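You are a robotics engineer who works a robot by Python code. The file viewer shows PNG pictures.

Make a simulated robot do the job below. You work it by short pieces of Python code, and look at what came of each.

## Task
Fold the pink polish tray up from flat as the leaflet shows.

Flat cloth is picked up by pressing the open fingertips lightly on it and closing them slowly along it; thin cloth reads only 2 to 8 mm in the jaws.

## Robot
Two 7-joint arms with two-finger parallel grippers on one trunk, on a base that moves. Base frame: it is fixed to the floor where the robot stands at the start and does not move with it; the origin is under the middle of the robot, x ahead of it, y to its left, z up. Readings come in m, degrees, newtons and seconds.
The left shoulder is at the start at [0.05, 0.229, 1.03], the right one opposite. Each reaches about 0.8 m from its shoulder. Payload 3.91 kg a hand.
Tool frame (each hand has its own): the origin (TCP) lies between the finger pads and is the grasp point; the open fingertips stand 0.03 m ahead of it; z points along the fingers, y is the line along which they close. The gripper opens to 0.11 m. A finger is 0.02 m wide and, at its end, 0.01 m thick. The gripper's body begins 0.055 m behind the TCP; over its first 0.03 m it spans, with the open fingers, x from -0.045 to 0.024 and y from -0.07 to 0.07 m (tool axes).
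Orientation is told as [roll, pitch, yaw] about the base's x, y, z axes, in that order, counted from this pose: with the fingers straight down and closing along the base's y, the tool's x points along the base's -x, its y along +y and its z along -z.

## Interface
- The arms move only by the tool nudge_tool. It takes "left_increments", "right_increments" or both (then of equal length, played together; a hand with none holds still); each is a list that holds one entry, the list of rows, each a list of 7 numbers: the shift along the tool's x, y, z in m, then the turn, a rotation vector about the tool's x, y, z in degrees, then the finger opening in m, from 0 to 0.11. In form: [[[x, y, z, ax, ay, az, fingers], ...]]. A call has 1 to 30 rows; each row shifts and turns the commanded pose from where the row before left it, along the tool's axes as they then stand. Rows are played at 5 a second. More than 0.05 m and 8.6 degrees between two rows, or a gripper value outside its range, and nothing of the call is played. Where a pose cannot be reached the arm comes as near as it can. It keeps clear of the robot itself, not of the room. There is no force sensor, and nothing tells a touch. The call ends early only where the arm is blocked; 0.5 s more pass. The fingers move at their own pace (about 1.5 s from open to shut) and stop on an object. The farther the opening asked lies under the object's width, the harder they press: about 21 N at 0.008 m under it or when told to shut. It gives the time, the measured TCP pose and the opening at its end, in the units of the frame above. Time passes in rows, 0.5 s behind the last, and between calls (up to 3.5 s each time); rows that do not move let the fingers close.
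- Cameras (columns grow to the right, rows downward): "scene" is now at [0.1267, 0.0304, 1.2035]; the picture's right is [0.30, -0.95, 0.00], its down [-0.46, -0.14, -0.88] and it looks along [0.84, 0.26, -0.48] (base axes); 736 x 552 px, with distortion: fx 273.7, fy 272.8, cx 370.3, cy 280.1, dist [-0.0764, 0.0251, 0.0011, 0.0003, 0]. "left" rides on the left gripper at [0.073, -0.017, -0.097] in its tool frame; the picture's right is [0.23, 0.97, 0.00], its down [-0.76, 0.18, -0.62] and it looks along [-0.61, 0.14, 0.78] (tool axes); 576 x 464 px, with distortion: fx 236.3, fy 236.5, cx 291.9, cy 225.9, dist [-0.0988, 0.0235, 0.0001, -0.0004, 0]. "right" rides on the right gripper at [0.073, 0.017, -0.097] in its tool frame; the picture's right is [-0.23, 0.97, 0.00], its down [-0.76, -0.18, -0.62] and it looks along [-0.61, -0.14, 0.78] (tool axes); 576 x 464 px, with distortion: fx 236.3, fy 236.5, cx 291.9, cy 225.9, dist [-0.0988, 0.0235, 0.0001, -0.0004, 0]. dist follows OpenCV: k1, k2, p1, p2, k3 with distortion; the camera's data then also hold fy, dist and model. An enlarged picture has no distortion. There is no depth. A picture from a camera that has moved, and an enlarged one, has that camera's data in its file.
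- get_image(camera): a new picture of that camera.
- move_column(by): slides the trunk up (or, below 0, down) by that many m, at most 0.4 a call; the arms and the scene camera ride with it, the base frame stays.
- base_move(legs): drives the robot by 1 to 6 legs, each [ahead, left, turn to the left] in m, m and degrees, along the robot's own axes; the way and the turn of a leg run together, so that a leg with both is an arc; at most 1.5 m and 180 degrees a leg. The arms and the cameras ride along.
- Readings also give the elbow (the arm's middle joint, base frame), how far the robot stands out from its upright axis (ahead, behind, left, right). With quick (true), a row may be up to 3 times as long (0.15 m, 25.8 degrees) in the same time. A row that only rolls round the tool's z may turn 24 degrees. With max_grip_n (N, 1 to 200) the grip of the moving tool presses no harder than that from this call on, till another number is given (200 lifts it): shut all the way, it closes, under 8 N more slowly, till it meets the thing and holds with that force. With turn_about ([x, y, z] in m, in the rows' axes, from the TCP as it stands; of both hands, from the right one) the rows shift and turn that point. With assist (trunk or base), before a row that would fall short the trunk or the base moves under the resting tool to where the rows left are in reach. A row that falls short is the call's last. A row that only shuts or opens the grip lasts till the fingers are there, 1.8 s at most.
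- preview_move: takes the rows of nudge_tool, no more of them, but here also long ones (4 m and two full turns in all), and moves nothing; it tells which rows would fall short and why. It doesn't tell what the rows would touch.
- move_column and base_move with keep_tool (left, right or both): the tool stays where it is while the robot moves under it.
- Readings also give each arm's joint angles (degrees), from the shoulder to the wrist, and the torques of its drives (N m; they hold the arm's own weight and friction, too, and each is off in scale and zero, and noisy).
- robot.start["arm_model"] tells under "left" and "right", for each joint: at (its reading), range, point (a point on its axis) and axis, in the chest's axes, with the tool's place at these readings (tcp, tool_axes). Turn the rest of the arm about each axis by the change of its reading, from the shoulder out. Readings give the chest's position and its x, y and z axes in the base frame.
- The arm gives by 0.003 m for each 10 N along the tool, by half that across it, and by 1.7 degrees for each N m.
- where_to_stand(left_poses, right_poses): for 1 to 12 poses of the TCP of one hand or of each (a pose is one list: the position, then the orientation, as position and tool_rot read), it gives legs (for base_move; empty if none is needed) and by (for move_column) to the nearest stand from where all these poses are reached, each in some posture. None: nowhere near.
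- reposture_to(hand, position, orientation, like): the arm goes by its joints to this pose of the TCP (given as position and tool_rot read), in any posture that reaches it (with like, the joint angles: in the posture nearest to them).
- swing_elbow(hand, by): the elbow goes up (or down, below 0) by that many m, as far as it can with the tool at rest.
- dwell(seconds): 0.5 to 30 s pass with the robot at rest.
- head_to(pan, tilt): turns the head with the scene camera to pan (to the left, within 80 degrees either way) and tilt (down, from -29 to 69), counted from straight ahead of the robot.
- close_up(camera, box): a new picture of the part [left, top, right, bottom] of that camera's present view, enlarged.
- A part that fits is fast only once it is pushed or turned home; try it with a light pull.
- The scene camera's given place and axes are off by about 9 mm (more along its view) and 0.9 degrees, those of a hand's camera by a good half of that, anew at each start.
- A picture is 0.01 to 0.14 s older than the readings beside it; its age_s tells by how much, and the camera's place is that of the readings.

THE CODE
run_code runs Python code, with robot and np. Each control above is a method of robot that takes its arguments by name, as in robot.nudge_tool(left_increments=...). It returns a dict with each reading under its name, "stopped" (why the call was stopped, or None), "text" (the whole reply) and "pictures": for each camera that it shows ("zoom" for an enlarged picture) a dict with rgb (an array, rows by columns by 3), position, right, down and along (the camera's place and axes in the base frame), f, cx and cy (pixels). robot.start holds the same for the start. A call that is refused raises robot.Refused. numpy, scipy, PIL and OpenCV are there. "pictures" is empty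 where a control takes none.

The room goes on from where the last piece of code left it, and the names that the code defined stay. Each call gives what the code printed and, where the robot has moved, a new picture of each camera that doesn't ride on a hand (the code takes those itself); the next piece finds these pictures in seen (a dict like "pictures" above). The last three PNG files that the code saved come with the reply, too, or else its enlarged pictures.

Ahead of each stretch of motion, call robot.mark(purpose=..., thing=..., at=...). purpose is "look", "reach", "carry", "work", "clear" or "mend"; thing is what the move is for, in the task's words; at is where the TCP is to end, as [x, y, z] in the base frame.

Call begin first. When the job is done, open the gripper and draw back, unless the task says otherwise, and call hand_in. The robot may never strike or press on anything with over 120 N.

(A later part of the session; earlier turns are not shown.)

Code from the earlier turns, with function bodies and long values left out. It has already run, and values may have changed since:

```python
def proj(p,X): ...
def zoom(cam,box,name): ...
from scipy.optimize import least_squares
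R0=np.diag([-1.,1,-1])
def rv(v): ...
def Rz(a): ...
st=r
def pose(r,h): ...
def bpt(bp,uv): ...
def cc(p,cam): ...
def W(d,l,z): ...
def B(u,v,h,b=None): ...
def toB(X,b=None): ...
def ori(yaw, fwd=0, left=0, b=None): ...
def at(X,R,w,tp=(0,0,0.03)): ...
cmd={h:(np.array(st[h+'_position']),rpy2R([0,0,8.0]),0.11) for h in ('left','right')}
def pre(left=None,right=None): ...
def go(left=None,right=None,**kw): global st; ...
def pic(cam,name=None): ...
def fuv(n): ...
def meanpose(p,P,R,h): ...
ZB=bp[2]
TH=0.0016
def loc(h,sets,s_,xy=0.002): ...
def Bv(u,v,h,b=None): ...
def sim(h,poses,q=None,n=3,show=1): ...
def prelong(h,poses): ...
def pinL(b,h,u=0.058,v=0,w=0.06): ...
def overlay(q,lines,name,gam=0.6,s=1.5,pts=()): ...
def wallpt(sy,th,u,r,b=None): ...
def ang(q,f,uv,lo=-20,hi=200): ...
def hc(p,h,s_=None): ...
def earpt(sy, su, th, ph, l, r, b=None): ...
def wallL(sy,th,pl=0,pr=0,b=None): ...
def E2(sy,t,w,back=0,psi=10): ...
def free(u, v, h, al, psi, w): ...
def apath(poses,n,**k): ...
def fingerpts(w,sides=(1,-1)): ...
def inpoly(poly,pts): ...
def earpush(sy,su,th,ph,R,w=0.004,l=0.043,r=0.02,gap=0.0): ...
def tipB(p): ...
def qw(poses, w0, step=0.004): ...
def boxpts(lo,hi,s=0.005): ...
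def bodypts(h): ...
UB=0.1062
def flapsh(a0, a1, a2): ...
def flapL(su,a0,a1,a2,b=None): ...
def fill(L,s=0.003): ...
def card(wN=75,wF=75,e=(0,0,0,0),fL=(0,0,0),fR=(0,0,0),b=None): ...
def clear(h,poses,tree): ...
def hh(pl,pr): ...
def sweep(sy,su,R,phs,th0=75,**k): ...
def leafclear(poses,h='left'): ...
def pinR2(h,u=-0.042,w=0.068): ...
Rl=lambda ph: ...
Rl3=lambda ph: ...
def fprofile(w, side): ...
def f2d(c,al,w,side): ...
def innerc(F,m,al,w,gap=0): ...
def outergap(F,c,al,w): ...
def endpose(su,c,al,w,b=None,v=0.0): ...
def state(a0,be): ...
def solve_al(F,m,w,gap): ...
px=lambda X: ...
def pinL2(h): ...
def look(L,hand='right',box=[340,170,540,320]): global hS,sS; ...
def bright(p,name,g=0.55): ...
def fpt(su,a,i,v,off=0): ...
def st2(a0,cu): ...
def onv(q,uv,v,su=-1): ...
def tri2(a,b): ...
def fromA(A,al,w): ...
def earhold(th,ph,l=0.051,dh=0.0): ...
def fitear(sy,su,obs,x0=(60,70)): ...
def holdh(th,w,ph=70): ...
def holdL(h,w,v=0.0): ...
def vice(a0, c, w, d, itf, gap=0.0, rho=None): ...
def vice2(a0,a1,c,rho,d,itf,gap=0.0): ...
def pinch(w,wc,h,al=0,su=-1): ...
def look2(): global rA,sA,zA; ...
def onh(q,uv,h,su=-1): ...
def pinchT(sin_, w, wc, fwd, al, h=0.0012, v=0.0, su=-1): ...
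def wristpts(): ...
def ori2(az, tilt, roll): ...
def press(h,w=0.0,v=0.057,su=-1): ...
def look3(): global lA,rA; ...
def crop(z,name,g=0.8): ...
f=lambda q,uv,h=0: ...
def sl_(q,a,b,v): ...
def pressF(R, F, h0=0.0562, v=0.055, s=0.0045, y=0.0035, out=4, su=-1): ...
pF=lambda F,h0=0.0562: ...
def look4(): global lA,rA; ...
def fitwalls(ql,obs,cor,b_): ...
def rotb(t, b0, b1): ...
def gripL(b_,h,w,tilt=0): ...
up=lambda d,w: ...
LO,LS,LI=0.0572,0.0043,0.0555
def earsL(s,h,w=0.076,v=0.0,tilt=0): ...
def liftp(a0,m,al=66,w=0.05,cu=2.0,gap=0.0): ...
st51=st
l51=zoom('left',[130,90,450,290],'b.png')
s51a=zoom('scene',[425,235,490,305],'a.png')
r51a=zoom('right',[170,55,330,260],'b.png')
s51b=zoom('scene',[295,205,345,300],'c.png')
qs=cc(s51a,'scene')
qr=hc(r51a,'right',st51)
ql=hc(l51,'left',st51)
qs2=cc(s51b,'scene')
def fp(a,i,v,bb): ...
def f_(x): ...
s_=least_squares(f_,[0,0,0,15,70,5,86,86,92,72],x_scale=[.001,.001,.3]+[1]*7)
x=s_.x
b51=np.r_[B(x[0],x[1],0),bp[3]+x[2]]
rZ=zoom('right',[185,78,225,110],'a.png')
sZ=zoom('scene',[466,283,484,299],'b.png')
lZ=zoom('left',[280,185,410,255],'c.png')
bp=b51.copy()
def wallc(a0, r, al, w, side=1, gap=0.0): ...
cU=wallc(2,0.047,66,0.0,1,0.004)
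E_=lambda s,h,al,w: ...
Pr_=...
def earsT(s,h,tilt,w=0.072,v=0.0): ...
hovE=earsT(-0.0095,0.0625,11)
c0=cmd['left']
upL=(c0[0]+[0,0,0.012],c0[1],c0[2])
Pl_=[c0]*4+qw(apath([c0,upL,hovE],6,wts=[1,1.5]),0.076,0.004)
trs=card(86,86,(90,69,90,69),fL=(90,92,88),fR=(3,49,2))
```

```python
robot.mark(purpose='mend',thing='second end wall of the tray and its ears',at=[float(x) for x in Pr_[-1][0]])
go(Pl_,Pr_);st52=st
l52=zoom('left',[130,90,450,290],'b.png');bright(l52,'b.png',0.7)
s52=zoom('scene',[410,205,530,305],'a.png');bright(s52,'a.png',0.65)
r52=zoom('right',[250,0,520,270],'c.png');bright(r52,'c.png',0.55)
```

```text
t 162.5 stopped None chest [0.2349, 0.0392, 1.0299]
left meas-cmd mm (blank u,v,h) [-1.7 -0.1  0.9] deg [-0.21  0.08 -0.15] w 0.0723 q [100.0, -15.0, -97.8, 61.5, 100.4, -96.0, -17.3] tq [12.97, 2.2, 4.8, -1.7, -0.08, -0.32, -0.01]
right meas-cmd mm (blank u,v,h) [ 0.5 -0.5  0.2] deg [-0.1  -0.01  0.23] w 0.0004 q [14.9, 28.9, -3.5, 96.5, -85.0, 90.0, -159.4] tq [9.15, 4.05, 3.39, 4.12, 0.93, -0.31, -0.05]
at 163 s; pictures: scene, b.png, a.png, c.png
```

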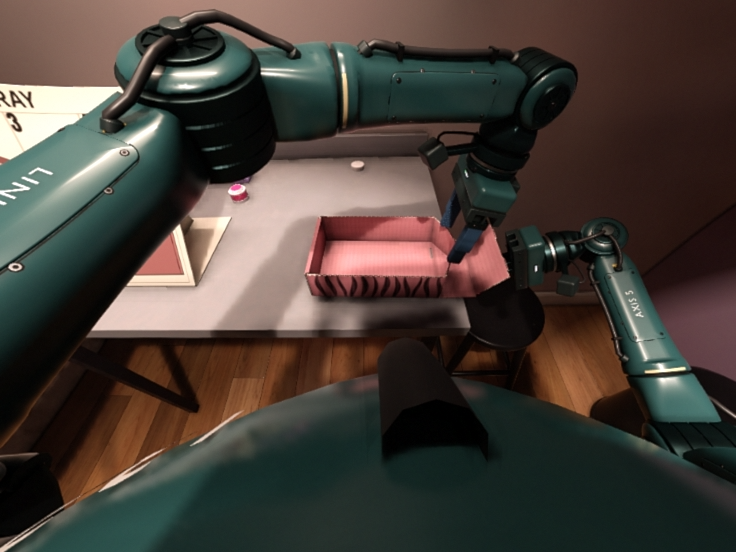

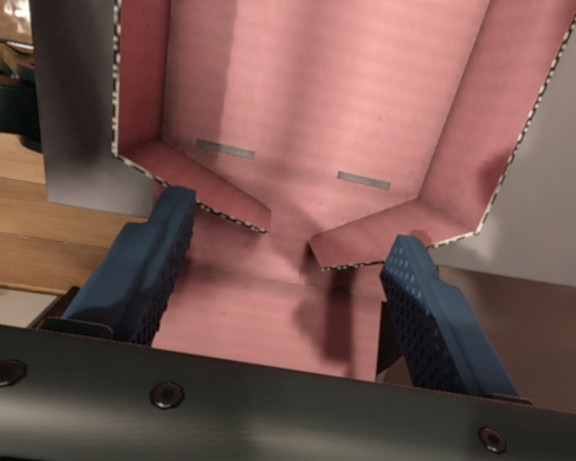

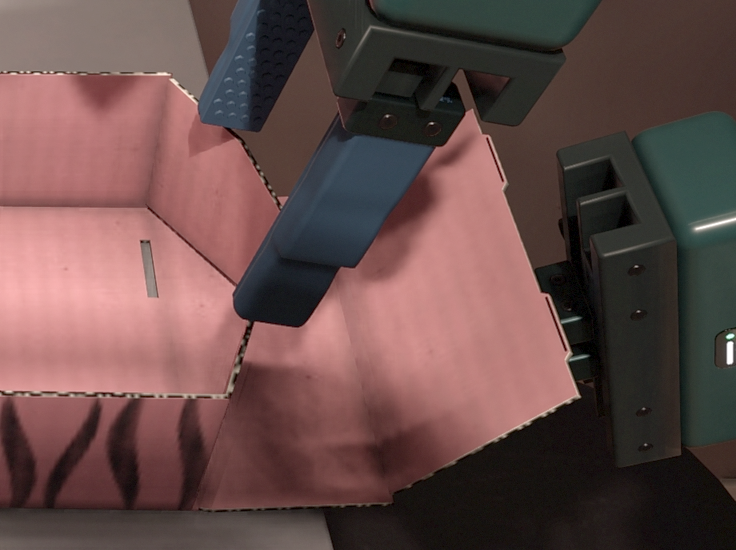

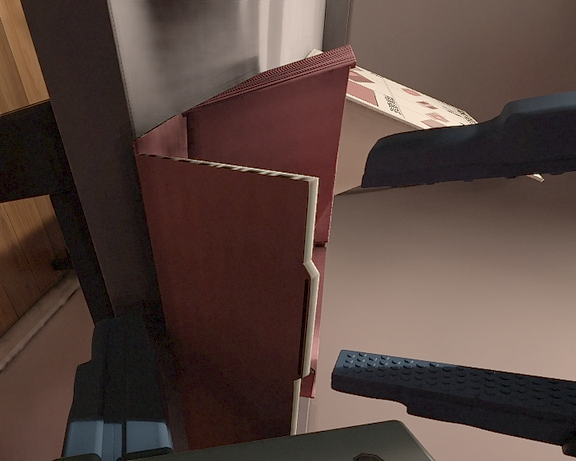

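```python
qs=cc(s52,'scene');qr=hc(r52,'right',st52);ql=hc(l52,'left',st52)
def f_(x):
    bb=np.r_[B(x[0],x[1],0),bp[3]+x[2]];a=x[3:6];r=[]
    for q,X,uv,w in ((qs,fp(a,0,-.0668,bb),(199,510),1),(qs,fp(a,1,-.0668,bb),(391,503),1),(qs,fp(a,3,-.0608,bb),(578,399),1),(qs,fp(a,3,.0608,bb),(472,110),1),
        (qs,bpt(bb,fuv('saFR')),(153,297),1),(qs,bpt(bb,fuv('sbFR')),(145,240),1),(qs,earpt(-1,-1,x[6],x[8],0,0.055,bb),(228,394),1),(qs,earpt(1,-1,x[7],x[9],0,0.055,bb),(170,74),1),
        (qr,fp(a,3,-.0608,bb),(314,179),1),(qr,earpt(-1,-1,x[6],x[8],0,0.055,bb),(352,67),1),(qr,earpt(-1,-1,x[6],x[8],.0371,0.0525,bb),(333,201),.5),
        (ql,bpt(bb,fuv('saNR')),(255,155),2),(ql,bpt(bb,fuv('sbNR')),(197,143),2),(ql,bpt(bb,fuv('saFR')),(337,175),2),(ql,bpt(bb,fuv('sbFR')),(389,186),2),
        (ql,earpt(-1,-1,x[6],x[8],0,0.055,bb),(116,153),2),(ql,earpt(1,-1,x[7],x[9],0,0.055,bb),(477,232),2),
        (ql,earpt(-1,-1,x[6],x[8],.0617,.0393,bb),(269,231),2),(ql,earpt(1,-1,x[7],x[9],.0617,.0393,bb),(321,269),2),(ql,earpt(1,-1,x[7],x[9],.0617,.005,bb),(308,241),2),(ql,earpt(-1,-1,x[6],x[8],.0617,.005,bb),(270,210),2)):
        r+=list(w*(proj(q,X)[0]-uv))
    return np.array(r)+0
s_=least_squares(lambda x:np.r_[f_(x),0.5*x[5]],[0,0,0,3,49,0,86,86,70,66],x_scale=[.001,.001,.3]+[1]*7);x=s_.x;print(x.round(4),s_.fun.round(0))
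b52=np.r_[B(x[0],x[1],0),bp[3]+x[2]];x52=x
P,R=meanpose(l52,*pose(st52,'left'),'left');w=st52['left_width']
for s in (-1,1): print('finger',s,[(toB(P+R@[a,s*(w/2+0.004),.03],b52)+[UB,0,0]).round(4) for a in (.01,0,-.01)])
for sy in (-1,1): print('ear',sy,[(toB(earpt(sy,-1,x[6+(sy>0)],x[8+(sy>0)],l,0.055-l*.0025/.0371,b52),b52)+[UB,0,0]).round(4) for l in (.026,.031,.036)])
z=zoom('right',[385,20,450,200],'a.png');bright(z,'a.png',0.5)
```

```text
[-0.0003  0.0008 -0.0736  5.5472 44.0953  0.0002 88.4107 84.6439 70.1561 58.9654] [-0.  0.  2.  1. -1. -3.  1. -0.  1. -0.  1. -0. -1.  6.  2.  3. -1.  1. -6.  4. -3.  1. -2. -1. -1. -4.  1. -2.  1. -0. -1.  2. -2.  3. -2. -0.  3. -1.  2.
 -1.  0. -1.  0.]
finger -1 [array([-0.001 , -0.041 ,  0.0649]), array([-0.0108, -0.041 ,  0.0631]), array([-0.0206, -0.041 ,  0.0612])]
finger 1 [array([-0.0011,  0.0393,  0.0648]), array([-0.0109,  0.0393,  0.0629]), array([-0.0208,  0.0393,  0.0611])]
ear -1 [array([-0.0062, -0.0433,  0.0531]), array([-0.0079, -0.0386,  0.0529]), array([-0.0096, -0.0339,  0.0527])]
ear 1 [array([-0.0108,  0.0491,  0.0543]), array([-0.0134,  0.0448,  0.0544]), array([-0.016 ,  0.0405,  0.0544])]
at 163 s; pictures: a.png
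```

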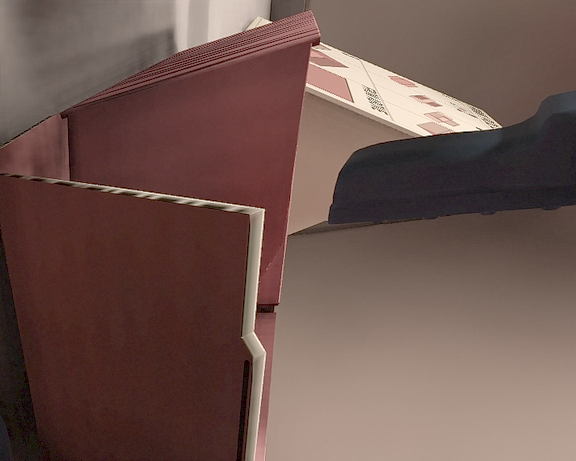

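```python
bp=b52.copy()
def earsF(s,h0,tilt,yaw,roll,F,w=0.078,v=0.002):
    # s,h0: centre of the fingertips' flats at touch; roll>0 raises the far finger; yaw<0 moves the far finger outward
    R=Rz(bp[3]+yaw)@rv([0,-roll,0])@rv([tilt,0,0])@Rz(-90)@R0
    f=np.array([0,0,-F]);d=R@((R.T@f)*[.00015,.00015,.0003])
    return at(B(-UB+s+0.001,v,h0-0.0004)+d,R,w)
p=earsF(-0.0137,0.0535,11,-4.4,1.1,0)
for s in (-1,1): print([(toB(p[0]+p[1]@[a,s*0.043,.03])+[UB,0,0]).round(4) for a in (.01,0,-.01)])
Pl_=[earsF(-0.0137,0.0585,11,-4.4,1.1,0),earsF(-0.0137,0.0535,11,-4.4,1.1,3),earsF(-0.0137,0.0535,11,-4.4,1.1,13)]
for t in (0.12,0.32,0.55,0.78,0.93,1.0):
    Pl_.append(earsF(-0.0137+0.0177*t,0.0535+0.0002*t,11,-4.4*(1-t),1.1+0.2*t,15,0.078 if t<0.5 else 0.074,0.002-0.001*t))
pre(Pl_);print([hh(p,cmd['right']) for p in Pl_])
robot.mark(purpose='mend',thing='ears at the open end of the tray: hold both in',at=[float(x) for x in Pl_[-1][0]])
go(left=Pl_);st53=st
l53=zoom('left',[130,90,450,290],'b.png');bright(l53,'b.png',0.7)
s53=zoom('scene',[410,205,530,305],'a.png');bright(s53,'a.png',0.65)
r53=zoom('right',[250,0,520,270],'c.png');bright(r53,'c.png',0.55)
```

```text
[array([ 0.0004, -0.0401,  0.0542]), array([-0.0094, -0.0409,  0.0523]), array([-0.0192, -0.0416,  0.0504])]
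[array([-0.0062,  0.0456,  0.0558]), array([-0.016 ,  0.0449,  0.0539]), array([-0.0258,  0.0441,  0.052 ])]
every row is in reach
[66, 60, 58, 58, 60, 62, 65, 66, 67]
t 164.6 stopped None chest [0.2355, 0.0384, 1.0268]
left meas-cmd mm (blank u,v,h) [-1.8  0.5  4.7] deg [-0.18 -0.19 -0.08] w 0.0734 q [100.8, -12.1, -99.8, 66.1, 100.4, -93.5, -15.8] tq [9.66, 2.09, 2.79, -0.69, -0.01, -0.37, -0.03]
right meas-cmd mm (blank u,v,h) [-0.4  0.9 -0.9] deg [-0.1  -0.01  0.23] w 0.0004 q [15.0, 29.0, -3.4, 96.7, -84.8, 90.1, -159.0] tq [9.96, 4.45, 3.48, 4.18, 0.9, -0.27, -0.01]
at 165 s; pictures: scene, b.png, a.png, c.png
```

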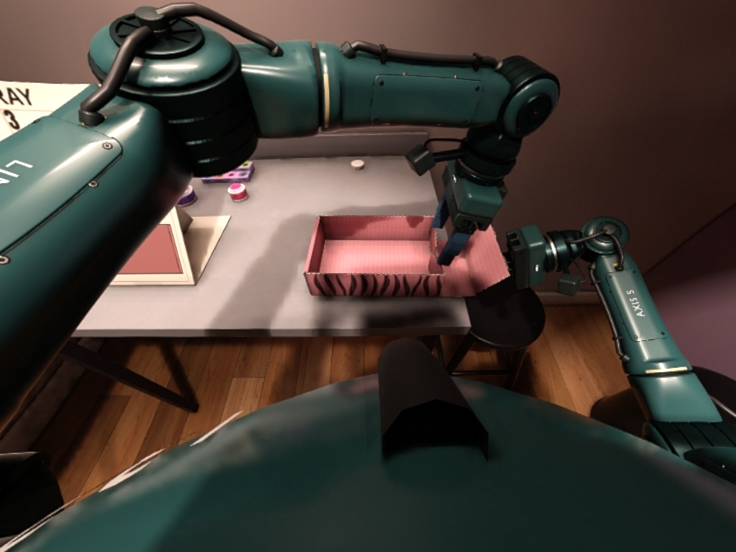

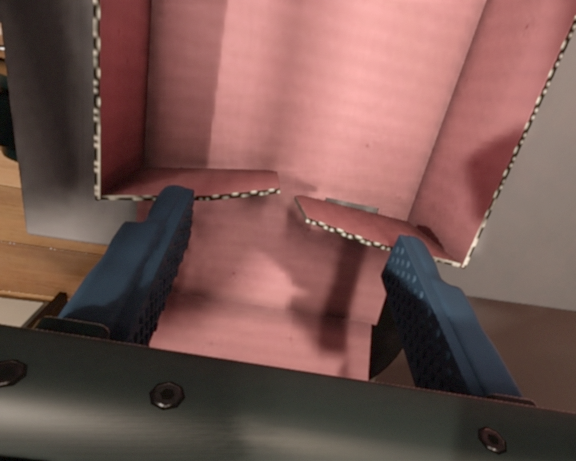

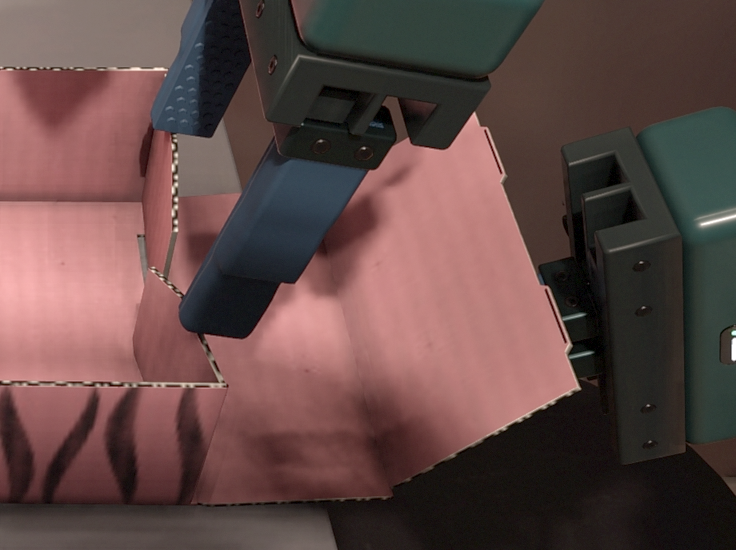

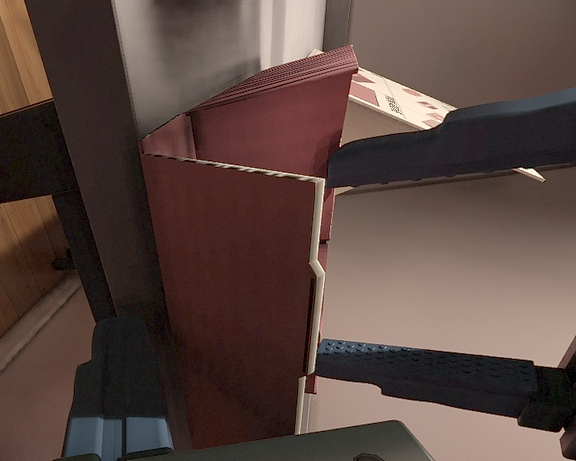

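```python
qs=cc(s53,'scene');qr=hc(r53,'right',st53);ql=hc(l53,'left',st53)
def f_(x):
    bb=np.r_[B(x[0],x[1],0),bp[3]+x[2]];a=x[3:6];r=[]
    for q,X,uv,w in ((qs,fp(a,0,-.0668,bb),(198,504),1),(qs,fp(a,1,-.0668,bb),(391,497),1),(qs,fp(a,3,-.0608,bb),(579,389),1),
        (qs,earpt(-1,-1,x[6],x[8],0,0.055,bb),(224,384),1),(qs,earpt(1,-1,x[7],x[9],0,0.055,bb),(165,70),1),(qs,earpt(-1,-1,x[6],x[8],.0617,.0393,bb),(152,268),1),
        (ql,bpt(bb,fuv('saFR')),(326,200),2),(ql,bpt(bb,fuv('sbFR')),(378,209),2),
        (ql,earpt(-1,-1,x[6],x[8],0,0.055,bb),(97,196),2),(ql,earpt(1,-1,x[7],x[9],0,0.055,bb),(464,265),2),
        (ql,earpt(-1,-1,x[6],x[8],.0617,.0393,bb),(279,190),2),(ql,earpt(1,-1,x[7],x[9],.0617,.0393,bb),(305,219),2),(ql,earpt(1,-1,x[7],x[9],.0617,.005,bb),(295,199),2),(ql,earpt(-1,-1,x[6],x[8],.0617,.005,bb),(277,173),2)):
        r+=list(w*(proj(q,X)[0]-uv))
    return np.array(r)
s_=least_squares(lambda x:np.r_[f_(x),0.5*x[5]],[0,0,0,3,49,0,86,86,100,100],x_scale=[.001,.001,.3]+[1]*7);x=s_.x;print(x.round(4),s_.fun.round(0))
b53=np.r_[B(x[0],x[1],0),bp[3]+x[2]];x53=x
P,R=meanpose(l53,*pose(st53,'left'),'left');w=st53['left_width']
for s in (-1,1): print('finger',s,[(toB(P+R@[a,s*(w/2+0.004),.03])+[UB,0,0]).round(4) for a in (.01,0,-.01)])
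for sy in (-1,1): print('ear',sy,[(toB(earpt(sy,-1,x[6+(sy>0)],x[8+(sy>0)],l,0.055-l*.0025/.0371,b53))+[UB,0,0]).round(4) for l in (.022,.027,.032)])
```

```text
[  0.0023  -0.0019   0.7452   5.8415  41.4036   0.      89.373   86.8325 100.0415  91.8247] [-2.  1. -1. -1. -0.  0. -1.  7. -1.  4. -2.  1.  0. -1.  2.  2.  2.  2. -3. -2.  0.  1.  4.  3.  0. -3. -1.  0.  0.]
finger -1 [array([ 0.0134, -0.0396,  0.0544]), array([ 0.0035, -0.0396,  0.0525]), array([-0.0063, -0.0396,  0.0506])]
finger 1 [array([0.0133, 0.0417, 0.0564]), array([0.0034, 0.0418, 0.0545]), array([-0.0064,  0.0418,  0.0527])]
ear -1 [array([ 0.0082, -0.0458,  0.053 ]), array([ 0.0091, -0.0409,  0.0527]), array([ 0.01  , -0.036 ,  0.0524])]
ear 1 [array([0.0062, 0.0467, 0.0539]), array([0.0063, 0.0417, 0.0538]), array([0.0064, 0.0367, 0.0537])]
at 165 s; pictures: none, as the robot has not moved
```

```python
c0=cmd['left'];Xc=B(-UB+0.0077,0.001,0.0533)
Rl=c0[1];Fd=Rl@((Rl.T@np.array([0,0,-15.]))*[.00015,.00015,.0003]);p_touch=c0[0]-Fd;tp=Rl.T@(Xc-p_touch)
def rollL(dt,ds):
    R=Rz(bp[3])@rv([-dt,0,0])@Rz(-bp[3])@Rl;d=R@((R.T@np.array([0,0,-15.]))*[.00015,.00015,.0003])
    return (Xc+Bv(ds,0,0)-R@tp+d,R,c0[2])
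bp_old=bp.copy()
Pl_=[rollL(dt,ds) for dt,ds in ((0,0),(0,0),(0,0),(1.5,0),(4,0.0003),(7,0.0007),(10,0.0011),(12.5,0.0014),(14,0.0015),(14,0.0015))]
bp=b53.copy()
A0=[8,13,20,29,39,49,58,66,72,76]
Pr_=[endpose(-1,wallc(a,0.047,al,0.0),al,0.0) for a,al in zip(A0,np.linspace(66,69,10))]
print([hh(a,b_) for a,b_ in zip(Pl_,Pr_)]);print([(toB(p[0]+p[1]@[0,0,.03])+[UB,0,0]).round(3)[[0,2]] for p in Pr_]);print([f2d(wallc(a,0.047,66,0.0),66,0,-1)[:,1].min().round(4) for a in A0])
print((toB(Pl_[-1][0]+Pl_[-1][1]@[-.01,0,.03])+[UB,0,0]).round(4),Pl_[-1][1][:,2].round(3))
pre(Pl_,Pr_)
robot.mark(purpose='work',thing='second end wall of the tray (left hand holds the ears in)',at=[float(x) for x in Pr_[-1][0]])
go(Pl_,Pr_);st54=st
l54=zoom('left',[130,90,450,290],'b.png');bright(l54,'b.png',0.7)
s54=zoom('scene',[400,185,530,305],'a.png');bright(s54,'a.png',0.6)
r54=zoom('right',[190,0,490,290],'c.png');bright(r54,'c.png',0.55)
```

```text
[58, 55, 50, 46, 43, 38, 33, 30, 28, 27]
[array([-0.051, -0.008]), array([-0.05 , -0.003]), array([-0.049,  0.004]), array([-0.046,  0.012]), array([-0.041,  0.02 ]), array([-0.035,  0.026]), array([-0.029,  0.031]), array([-0.023,  0.034]), array([-0.018,  0.036]), array([-0.015,  0.037])]
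[np.float64(-0.0163), np.float64(-0.011), np.float64(-0.004), np.float64(0.004), np.float64(0.012), np.float64(0.0186), np.float64(0.0231), np.float64(0.0263), np.float64(0.0281), np.float64(0.0291)]
[-0.0059  0.0015  0.05  ] [ 0.027 -0.05  -0.998]
every row is in reach
t 167.0 stopped None chest [0.2342, 0.0388, 1.0293]
left meas-cmd mm (blank u,v,h) [-1.5  0.8  5.1] deg [0.06 0.37 0.14] w 0.074 q [98.0, -1.2, -95.4, 77.8, 98.9, -83.2, -13.7] tq [11.14, 0.11, 4.16, -1.35, -0.09, 0.06, -0.1]
right meas-cmd mm (blank u,v,h) [-1.2 -0.2 -1.1] deg [ 0.1   0.01 -0.14] w 0.0004 q [19.1, 25.9, -4.7, 102.2, -84.5, 89.4, -149.8] tq [10.06, 2.78, 3.44, 4.48, 1.21, -0.52, -0.06]
at 167 s; pictures: scene, b.png, a.png, c.png
```

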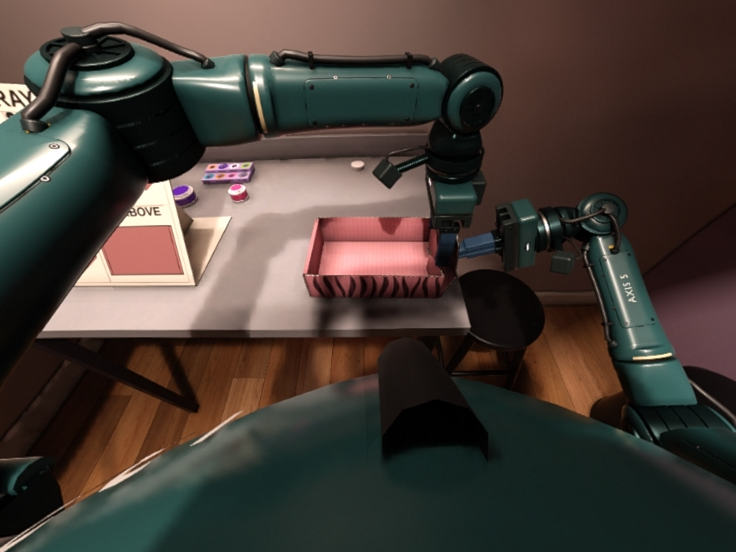

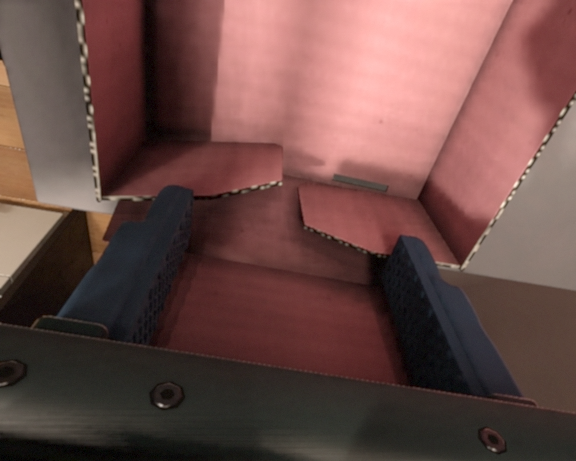

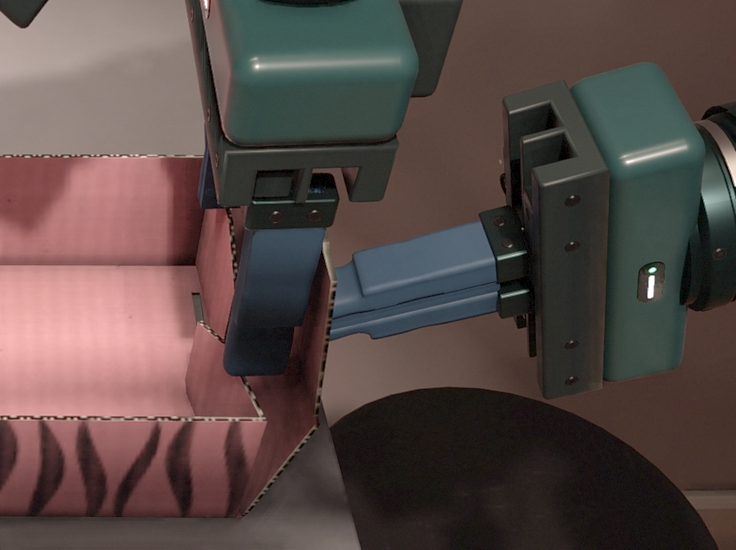

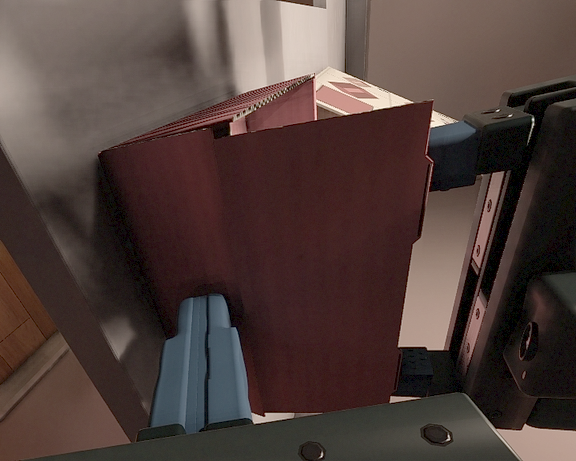

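```python
qs=cc(s54,'scene');qr=hc(r54,'right',st54);ql=hc(l54,'left',st54)
def fitall(obs,x0,reg=(0.5,0)):
    # x: du,dv,dyaw,a0,a1,a2,wallN,wallF,earN,earF
    def pt(k,x,bb):
        if k[0]=='f': return fp(x[3:6],k[1],k[2],bb)
        if k[0]=='e': return earpt(k[1],-1,x[6+(k[1]>0)],x[8+(k[1]>0)],k[2],k[3],bb)
        if k[0]=='b': return B(k[1],k[2],k[3],bb)
        return bpt(bb,fuv(k))
    def f_(x):
        bb=np.r_[B(x[0],x[1],0),bp[3]+x[2]]
        return np.r_[np.concatenate([w*(proj(q,pt(k,x,bb))[0]-uv) for q,k,uv,w in obs]),reg[0]*(x[5]-reg[1]),0.01*(x[3:]-np.array(x0[3:]))]
    s_=least_squares(f_,x0,x_scale=[.001,.001,.3]+[1]*7);x=s_.x;print('du,dv mm',(x[:2]*1000).round(1),'yaw',x[2].round(2),'flap',x[3:6].round(1),'walls',x[6:8].round(1),'ears',x[8:].round(1),s_.fun[:-8].round(0))
    return x,np.r_[B(x[0],x[1],0),bp[3]+x[2]]
x54,b54=fitall([(qs,('f',0,-.0668),(243,516),1),(qs,('f',1,-.0668),(318,425),1),(qs,('f',3,-.0608),(334,283),1),(qs,('e',-1,0,.055),(264,418),1),(qs,('e',-1,.0617,.0393),(201,323),1),
 (qr,('f',0,-.0668),(101,153),1.5),(qr,('f',1,-.0668),(213,128),1.5),(qr,('f',3,-.0608),(433,101),1.5),(qr,('f',3,.0608),(396,410),1.5),(qr,('f',1,.0668),(262,414),1.5),
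 (ql,'saFR',(334,179),2),(ql,'sbFR',(387,190),2),(ql,('e',-1,0,.055),(100,197),2),(ql,('e',1,0,.055),(461,265),2),(ql,('e',-1,.0617,.0393),(282,183),2),(ql,('e',1,.0617,.0393),(304,227),2),(ql,('e',1,.0617,.005),(300,188),2),(ql,('e',-1,.0617,.005),(282,147),2)],[0,0,0,74,25,0,88,86,100,92])
```

```text
du,dv mm [ 0.8 -0. ] yaw -0.17 flap [76.4 19.6 -0. ] walls [90.6 86.3] ears [100.9  87.3] [ -1.   2.  -4.  -2.   1.  -3.   0.   3.   1.  -0.  -3.   1.   0.   2.  -2.   2. -13.   2.   5.   0.  -3.  -5.  -0.  -3.   2.   1.  -1.   5.  -1.  -1.   1.
   1.  -5.  -2.  -1.   1.]
at 167 s; pictures: none, as the robot has not moved
```

```python
bp=b54.copy()
A0=[72,63,52,42,35,33]
Pr_=[endpose(-1,wallc(a,0.047,al,0.0),al,0.0) for a,al in zip(A0,np.linspace(69,68,6))]
def pinL3(F,h=0.0):
    R=ori(-90,0,-10);d=R@((R.T@np.array([0,0,-F]))*[.00015,.00015,.0003])
    return at(B(0.055,0,h)+d,R,0.074,(0.009,0,0.03))
c0=cmd['left'];u1=(c0[0]+[0,0,0.008],c0[1],c0[2])
Pl_=[c0]*5+[u1]+apath([u1,at(B(-0.092,0.001,0.064),ori(-90,0,-4),0.074),at(B(-0.03,0,0.052),ori(-90,0,-7),0.074),at(B(0.036,0,0.018),ori(-90,0,-10),0.074),pinL3(0,0.003)],9,wts=[2,4,5,2.2])+[pinL3(9),pinL3(17)]
trs=card(89,86,(90,84,90,82),fL=(90,92,88),fR=(41,40,0));print(clear('left',Pl_[4:],trs),leafclear(Pl_[-1:]));pre(Pl_,Pr_)
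robot.mark(purpose='reach',thing='floor of the tray, to pin it for the roll',at=[float(x) for x in Pl_[-1][0]])
go(Pl_,Pr_);st55=st
l55=zoom('left',[190,150,400,290],'b.png');bright(l55,'b.png',0.7)
s55=zoom('scene',[400,195,520,305],'a.png');bright(s55,'a.png',0.6)
r55=zoom('right',[220,0,520,290],'c.png');bright(r55,'c.png',0.55)
```

```text
[(1, 47), (4, 55), (9, 61), (13, 68), (21, 79), (19, 79), (19, 69), (14, 55), (14, 42), (9, 34), (3, 28), (0, 23), (1, 20)] [(88, 146)]
every row is in reach
t 170.7 stopped None chest [0.2352, 0.04, 1.0306]
left meas-cmd mm (blank u,v,h) [-0.1 -1.1  5. ] deg [-0.11  0.09  0.11] w 0.074 q [91.2, 29.8, -97.2, 101.3, 93.3, -73.9, -21.0] tq [9.41, -0.17, 3.41, -0.15, -0.28, 0.56, -0.05]
right meas-cmd mm (blank u,v,h) [-0.5  0.9 -0. ] deg [ 0.32 -0.17  0.23] w 0.0004 q [17.0, 28.2, -2.9, 98.9, -83.1, 90.7, -155.2] tq [9.49, 4.11, 3.73, 3.57, 0.88, -0.37, -0.08]
at 171 s; pictures: scene, b.png, a.png, c.png
```

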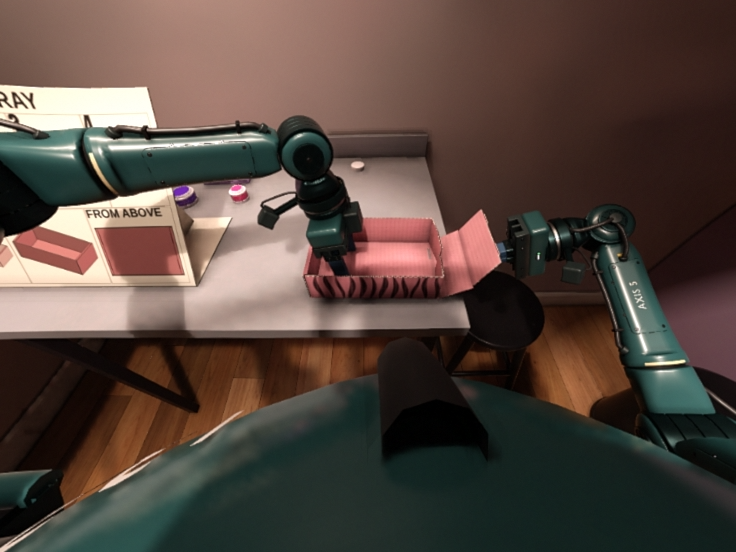

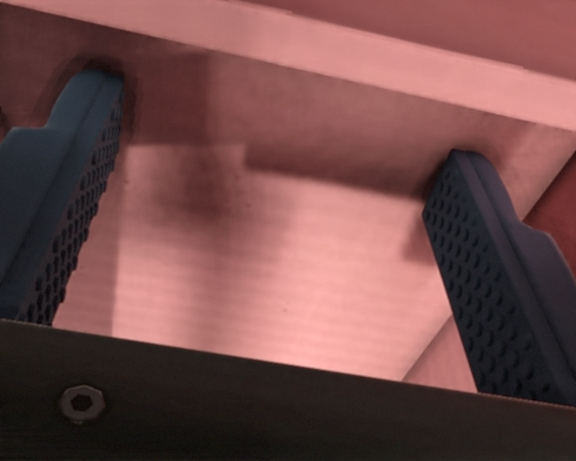

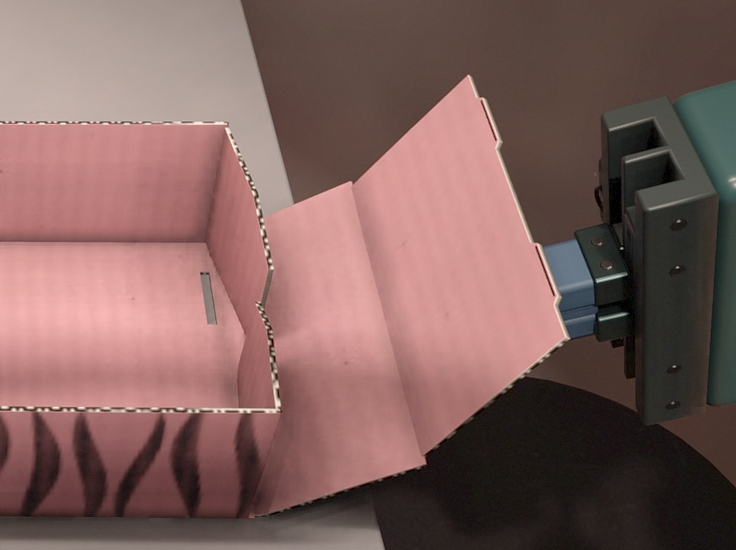

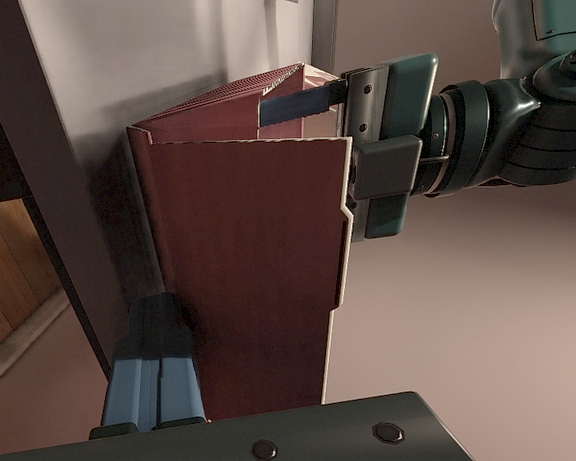

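```python
qs=cc(s55,'scene');qr=hc(r55,'right',st55)
x55,b55=fitall([(qs,('f',0,-.0668),(252,517),1),(qs,('f',1,-.0668),(425,465),1),(qs,('f',3,-.0608),(567,338),1),(qs,('f',1,.0668),(352,182),1),(qs,('f',3,.0608),(469,77),1),
 (qs,('e',-1,0,.055),(278,410),1),(qs,('e',1,0,.055),(226,125),1),(qs,('e',-1,.0617,.0393),(259,303),1),(qs,('e',1,.0617,.0393),(270,270),1),(qs,'saFR',(212,324),1),(qs,'sbFR',(205,272),1),
 (qr,('f',0,-.0668),(127,128),1.5),(qr,('f',1,-.0668),(149,132),1.5),(qr,('f',3,-.0608),(349,140),1.5),(qr,('e',-1,0,.055),(260,97),1.5)],[0,0,0,35,35,0,88,86,85,80])
P,R=meanpose(r55,*pose(st55,'right'),'right');print('right tip',(toB(P+R@[0,0,.03],b55)+[UB,0,0]).round(4),(toB(cmd['right'][0]+cmd['right'][1]@[0,0,.03],b55)+[UB,0,0]).round(4))
l55b=pic('left','a.png')
```

```text
du,dv mm [ 0.8 -0.2] yaw 0.06 flap [33.3 29.6 -0. ] walls [90.5 86.5] ears [85.1 80.8] [ 2.  0. -2. -2. -0. -1. -1. -0.  1. -1. -1.  2.  1.  2. -0.  0. -0. -1. -0. -1. -1. -1. -1. -1. -1.  2. -1. -2. -4.  1.]
right tip [-0.0439  0.0007  0.0152] [-0.0446  0.0001  0.0151]
at 171 s; pictures: a.png
```

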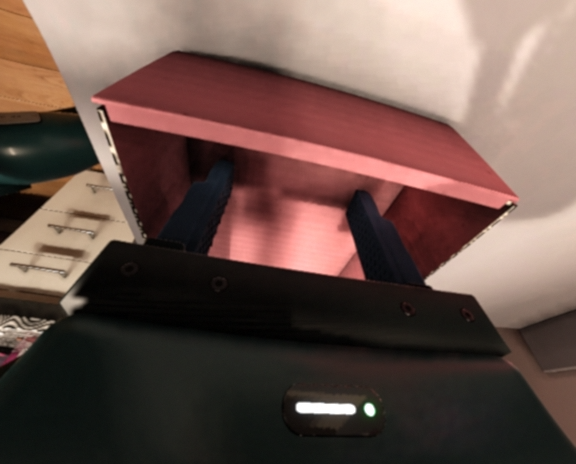

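```python
bp=b55.copy()
cmd['right']=(cmd['right'][0]+Bv(0.0003,0,0),cmd['right'][1],cmd['right'][2])
def corner_c(a0,al,y):
    a=np.radians(al);F=flapsh(a0,0,0);return F[1]+y*np.array([np.cos(a),np.sin(a)])-0.0008*np.array([np.sin(a),-np.cos(a)])
S=[(wallc(a,r,68,0.0),68,0.0) for a,r in ((38,.047),(47,.047),(58,.048),(69,.050),(79,.055))]
S+=[(corner_c(85.5,67,-0.002),67,0.0),(corner_c(88.5,66,0.002),66,0.0)]
for A,al,w in (((-0.0012,0.056),65,0.011),((-0.0012,0.052),62,0.023),((-0.0011,0.049),57,0.034),((-0.001,0.047),50,0.042),((-0.001,0.046),42,0.046),((-0.001,0.046),34,0.046),((-0.001,0.046),26,0.046),((-0.001,0.046),18,0.046),((-0.001,0.0455),11,0.046)):
    S.append((fromA(A,al,w),al,w))
def panel_c(c,al,w,a0=90):
    X=f2d(c,al,w,1)-flapsh(a0,0,0)[1];r=np.linalg.norm(X,axis=1);X=X[(r<0.0598)&(r>0.002)];k=np.argmax(np.arctan2(X[:,0],X[:,1])) if len(X) else 0
    return (round(np.degrees(np.arctan2(*X[k])),1),round(np.linalg.norm(X[k]),4)) if len(X) else None
for c,al,w in S: print(c.round(4),al,w,panel_c(c,al,w),f2d(c,al,w,-1)[:,0].max().round(4))
def lagw(S,w0):
    ws=[w0]+[s[2] for s in S[:-1]];P=[endpose(-1,c,al,w) for (c,al,_),w in zip(S,ws)]
    return P if ws[-1]==S[-1][2] else P+[endpose(-1,*S[-1])]
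PB=lagw(S,0.0);print([hh(cmd['left'],p) for p in PB]);pre(right=PB)
```

```text
[-0.0412  0.019 ] 68 0.0 (np.float64(-109.2), np.float64(0.0593)) -0.0412
[-0.0358  0.0251] 68 0.0 (np.float64(-94.5), np.float64(0.0591)) -0.0358
[-0.0293  0.0316] 68 0.0 (np.float64(-85.7), np.float64(0.059)) -0.0293
[-0.0218  0.0377] 68 0.0 (np.float64(-77.2), np.float64(0.0592)) -0.0218
[-0.0145  0.0452] 68 0.0 (np.float64(-67.8), np.float64(0.0392)) -0.0145
[-0.006   0.0547] 67 0.0 (np.float64(-23.7), np.float64(0.0067)) -0.006
[-0.0014  0.0585] 66 0.0 (np.float64(11.7), np.float64(0.0101)) -0.0014
[0.0011 0.061 ] 65 0.011 (np.float64(22.2), np.float64(0.0187)) -0.0012
[0.0042 0.0622] 62 0.023 (np.float64(31.1), np.float64(0.0186)) -0.0012
[0.0082 0.0633] 57 0.034 (np.float64(39.5), np.float64(0.0274)) -0.0011
[0.0125 0.0631] 50 0.042 (np.float64(48.8), np.float64(0.0346)) -0.001
[0.0161 0.0614] 42 0.046 (np.float64(58.4), np.float64(0.0389)) -0.001
[0.0181 0.0589] 34 0.046 (np.float64(67.6), np.float64(0.0402)) -0.001
[0.0197 0.0561] 26 0.046 (np.float64(76.4), np.float64(0.0415)) -0.001
[0.0209 0.0531] 18 0.046 (np.float64(84.9), np.float64(0.0429)) -0.001
[0.0216 0.0499] 11 0.046 (np.float64(92.8), np.float64(0.0442)) -0.001
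[171, 163, 155, 146, 136, 126, 120, 117, 110, 101, 91, 81, 76, 73, 71, 58]
every row is in reach
at 171 s; pictures: scene
```

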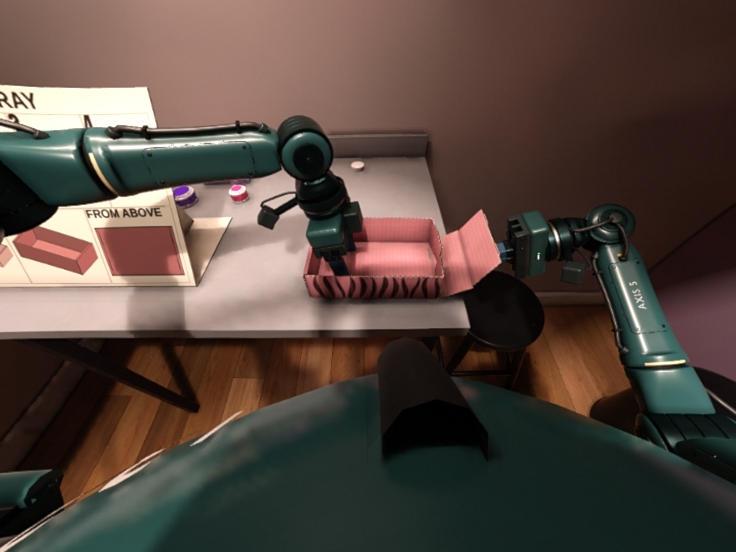

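```python
PB=[endpose(-1,*s) for s in S]
robot.mark(purpose='work',thing='second end wall and its inner panel: up and over the ears',at=[float(x) for x in PB[-1][0]])
go(right=PB);st56=st
s56=zoom('scene',[385,205,485,305],'a.png');bright(s56,'a.png',0.6)
r56=zoom('right',[190,60,410,290],'b.png');bright(r56,'b.png',0.55)
```

```text
t 174.7 stopped None chest [0.2348, 0.0387, 1.0293]
left meas-cmd mm (blank u,v,h) [-0.3 -1.   5. ] deg [-0.11  0.09  0.11] w 0.074 q [92.3, 29.7, -98.4, 101.3, 94.2, -73.2, -21.1] tq [9.43, -0.47, 3.51, -0.63, -0.2, 0.39, -0.02]
right meas-cmd mm (blank u,v,h) [-0.5  0.6  0.6] deg [ 0.02 -0.2  -0.23] w 0.0459 q [63.7, 27.4, -53.4, 105.3, -104.4, 107.3, -110.7] tq [12.8, 1.01, 5.52, 1.29, 0.13, -0.19, -0.06]
at 175 s; pictures: scene, a.png, b.png
```

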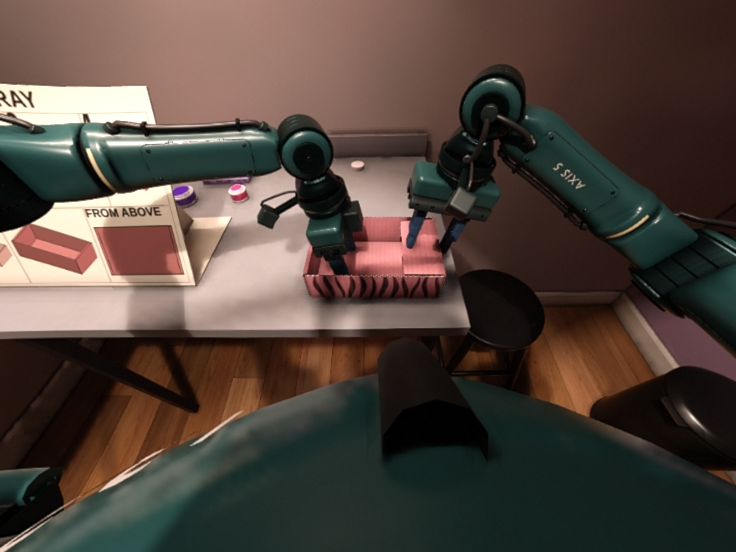

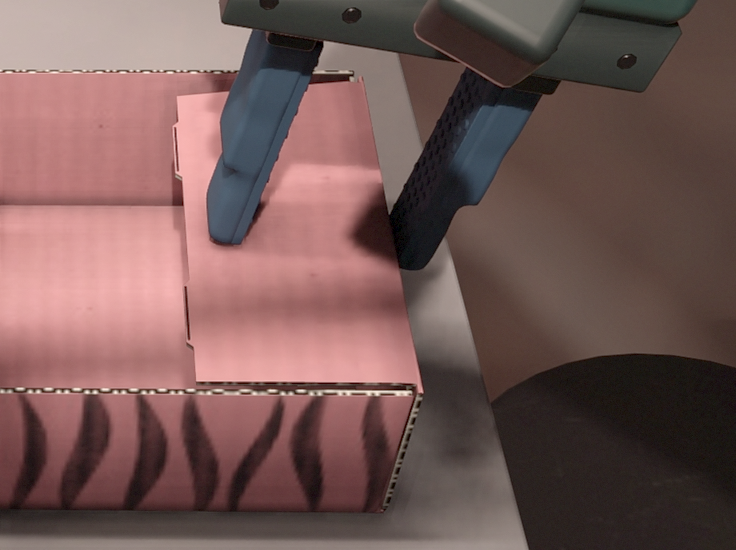

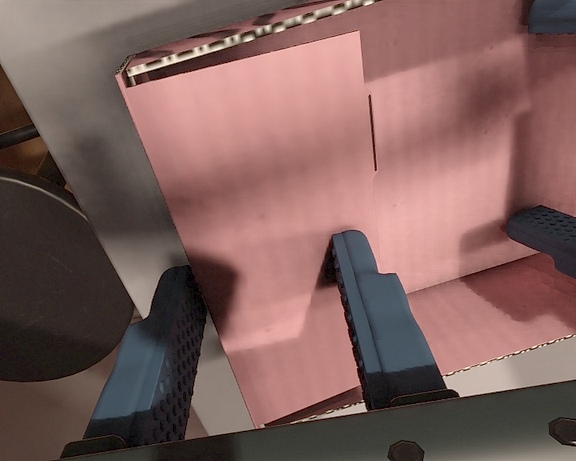

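```python
qs=cc(s56,'scene');qr=hc(r56,'right',st56)
x56,b56=fitall([(qs,('f',0,-.0668),(386,511),1),(qs,('f',1,-.0668),(420,393),1),(qs,('f',3,-.0608),(196,382),1),(qs,('f',3,.0608),(177,96),1),(qs,('f',1,.0668),(361,79),1),
 (qs,('e',-1,0,.055),(411,394),1),(qs,('e',1,0,.055),(352,73),1),
 (qr,('f',0,-.0668),(129,55),1.5),(qr,('f',1,-.0668),(117,74),1.5),(qr,('f',3,-.0608),(360,31),1.5),(qr,('e',-1,0,.055),(130,72),1.5),(qr,('f',1,.0668),(257,428),1.5)],[0,0,0,90,92,0,90,86,90,90])
P,R=meanpose(r56,*pose(st56,'right'),'right');w=st56['right_width'];print('pads',[(toB(P+R@[0,s*w/2,.03],b56)+[UB,0,0]).round(4) for s in (1,-1)])
print(flapsh(*x56[3:6]))
def downp(c,m,al,a1max=108,sA=-0.001):
    a1=min(c,a1max);F=flapsh(90,a1,c-a1);e=(F[3]-F[2])/LI;n=np.array([-e[1],e[0]]);K=F[2]+e*m+n*TH/2
    a=np.radians(al);w=(K[0]-sA)/np.cos(a);return K-w/2*np.array([np.cos(a),np.sin(a)]),al,round(float(w),4),F
S2=[downp(*x) for x in ((101,.041,5),(111,.043,1.5),(122,.046,0.5),(133,.048,0.5),(143,.050,0.5),(152,.051,0.5),(159,.051,0.5))]
for c,al,w,F in S2: print(c.round(4),al,w,F[3].round(4))
```

```text
du,dv mm [-0.5 -0.3] yaw 0.11 flap [90.7 92.  -0. ] walls [90.1 83.9] ears [90. 90.] [-2.  1. -0. -0.  2. -2.  2. -1. -0. -2. -0.  2. -0.  0.  2. -1.  3. -1. -3. -2. -2.  2.  1.  1.]
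pads [array([0.0441, 0.0009, 0.0547]), array([-0.0009,  0.0007,  0.046 ])]
[[ 0.     -0.0008]
 [ 0.0007  0.0564]
 [ 0.005   0.0562]
 [ 0.0604  0.0536]]
[0.0218 0.0465] 5 0.0458 [0.0587 0.045 ]
[0.0218 0.0398] 1.5 0.0455 [0.0559 0.0352]
[0.0213 0.0312] 0.5 0.0445 [0.0512 0.0257]
[0.0194 0.0227] 0.5 0.0407 [0.0447 0.0172]
[0.0169 0.0155] 0.5 0.0358 [0.0375 0.0107]
[0.0139 0.0103] 0.5 0.0297 [0.0301 0.0061]
[0.0111 0.0076] 0.5 0.0241 [0.024  0.0033]
at 175 s; pictures: none, as the robot has not moved
```

```python
bp=np.r_[B(-0.0003,0,0),bp[3]]
S2=[downp(*x,a1max=100) for x in ((101,.041,5),(111,.043,1.5),(122,.046,0.5),(133,.048,0.5),(143,.050,0.5),(152,.051,0.5),(159,.051,0.5))]
S2=[(c,al,0.046 if w>0.0435 else w) for c,al,w,F in S2]
S2=[(np.array([-0.001+w/2*np.cos(np.radians(al)),c[1]]),al,w) for c,al,w in S2]
PC=lagw(S2,0.046);print([(s[0].round(4),s[2]) for s in S2],[hh(cmd['left'],p) for p in PC]);pre(right=PC)
robot.mark(purpose='work',thing='second inner end panel: down over the ears',at=[float(x) for x in PC[-1][0]])
go(right=PC);st57=st
s57=zoom('scene',[405,235,475,305],'a.png');bright(s57,'a.png',0.6)
r57=zoom('right',[200,60,380,240],'b.png');bright(r57,'b.png',0.55)
z57=zoom('right',[205,120,265,170],'c.png');bright(z57,'c.png',0.45)
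```

```text
[(array([0.0219, 0.0466]), 0.046), (array([0.022 , 0.0404]), 0.046), (array([0.022 , 0.0318]), 0.046), (array([0.0194, 0.0233]), 0.0409), (array([0.017, 0.016]), 0.036), (array([0.0139, 0.0109]), 0.0299), (array([0.0111, 0.0082]), 0.0243)] [46, 39, 36, 37, 38, 41, 43, 43]
every row is in reach
t 177.4 stopped None chest [0.2349, 0.0387, 1.0297]
left meas-cmd mm (blank u,v,h) [-0.4 -1.   5. ] deg [-0.11  0.09  0.11] w 0.074 q [92.3, 29.7, -98.4, 101.3, 94.2, -73.1, -21.1] tq [9.26, -0.41, 3.49, -0.83, -0.19, 0.31, -0.02]
right meas-cmd mm (blank u,v,h) [ 0.4  0.3 -0.4] deg [-0.08 -0.21  0.07] w 0.0247 q [72.7, 28.7, -72.8, 102.6, -103.0, 101.2, -107.8] tq [14.69, 0.4, 6.44, 0.74, -0.05, 0.06, 0.03]
at 177 s; pictures: scene, a.png, b.png, c.png
```

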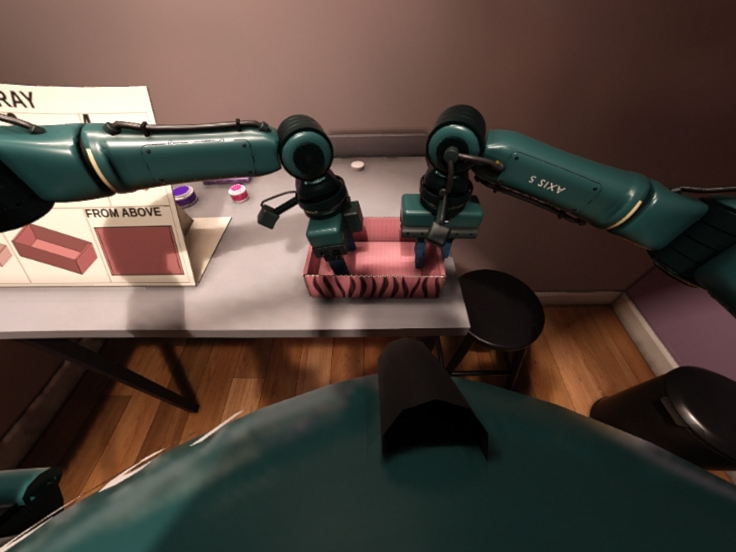

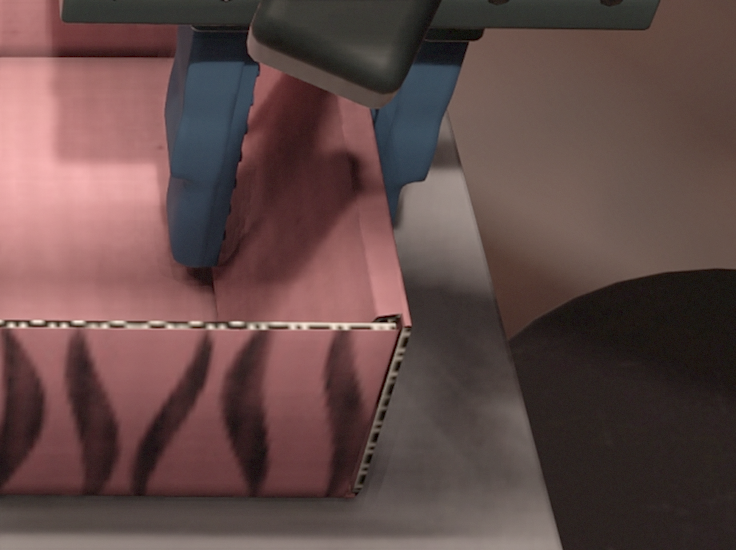

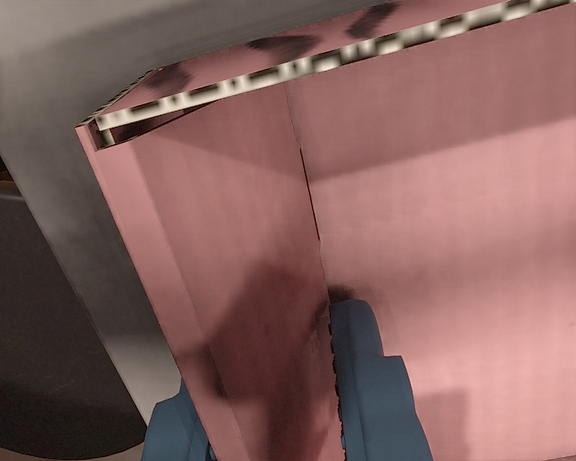

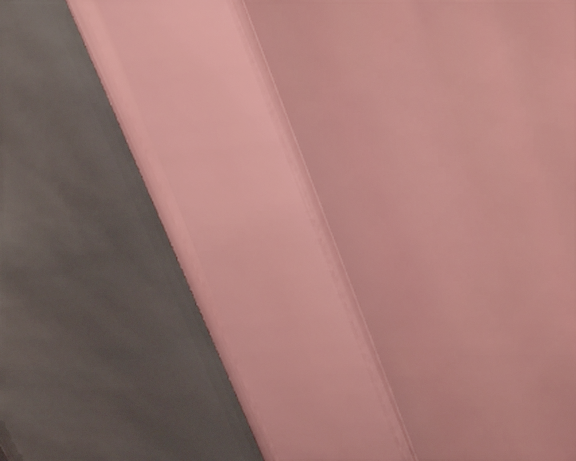

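```python
PD=[endpose(-1,np.array([-0.0009+w/2,h]),0,wc) for w,wc,h in ((0.0195,0.0243,0.0064),(0.015,0.0195,0.005),(0.011,0.015,0.004),(0.008,0.010,0.0033),(0.0062,0.0,0.003),(0.006,0.0,0.003),(0.006,0.0,0.003))]
robot.mark(purpose='work',thing='second inner end panel: tabs into the slots',at=[float(x) for x in PD[-1][0]])
go(right=PD);st58=st
s58=zoom('scene',[425,262,459,300],'a.png');bright(s58,'a.png',0.55)
r58=zoom('right',[215,70,365,230],'b.png');bright(r58,'b.png',0.55)
z58=zoom('right',[235,85,315,165],'c.png');bright(z58,'c.png',0.5)
```

```text
t 178.9 stopped None chest [0.2346, 0.0386, 1.0298]
left meas-cmd mm (blank u,v,h) [-0.2 -1.7  5. ] deg [ 0.   -0.    0.33] w 0.0739 q [92.3, 29.7, -98.4, 101.2, 94.2, -73.0, -21.0] tq [9.25, -0.47, 3.27, -0.52, -0.09, 0.07, -0.08]
right meas-cmd mm (blank u,v,h) [-0.3  1.   4.9] deg [ 0.12 -0.19  0.17] w 0.0062 q [72.6, 30.3, -72.6, 103.4, -103.0, 101.1, -108.8] tq [11.31, -0.13, 4.06, 0.4, 0.19, -0.13, 0.03]
at 179 s; pictures: scene, a.png, b.png, c.png
```

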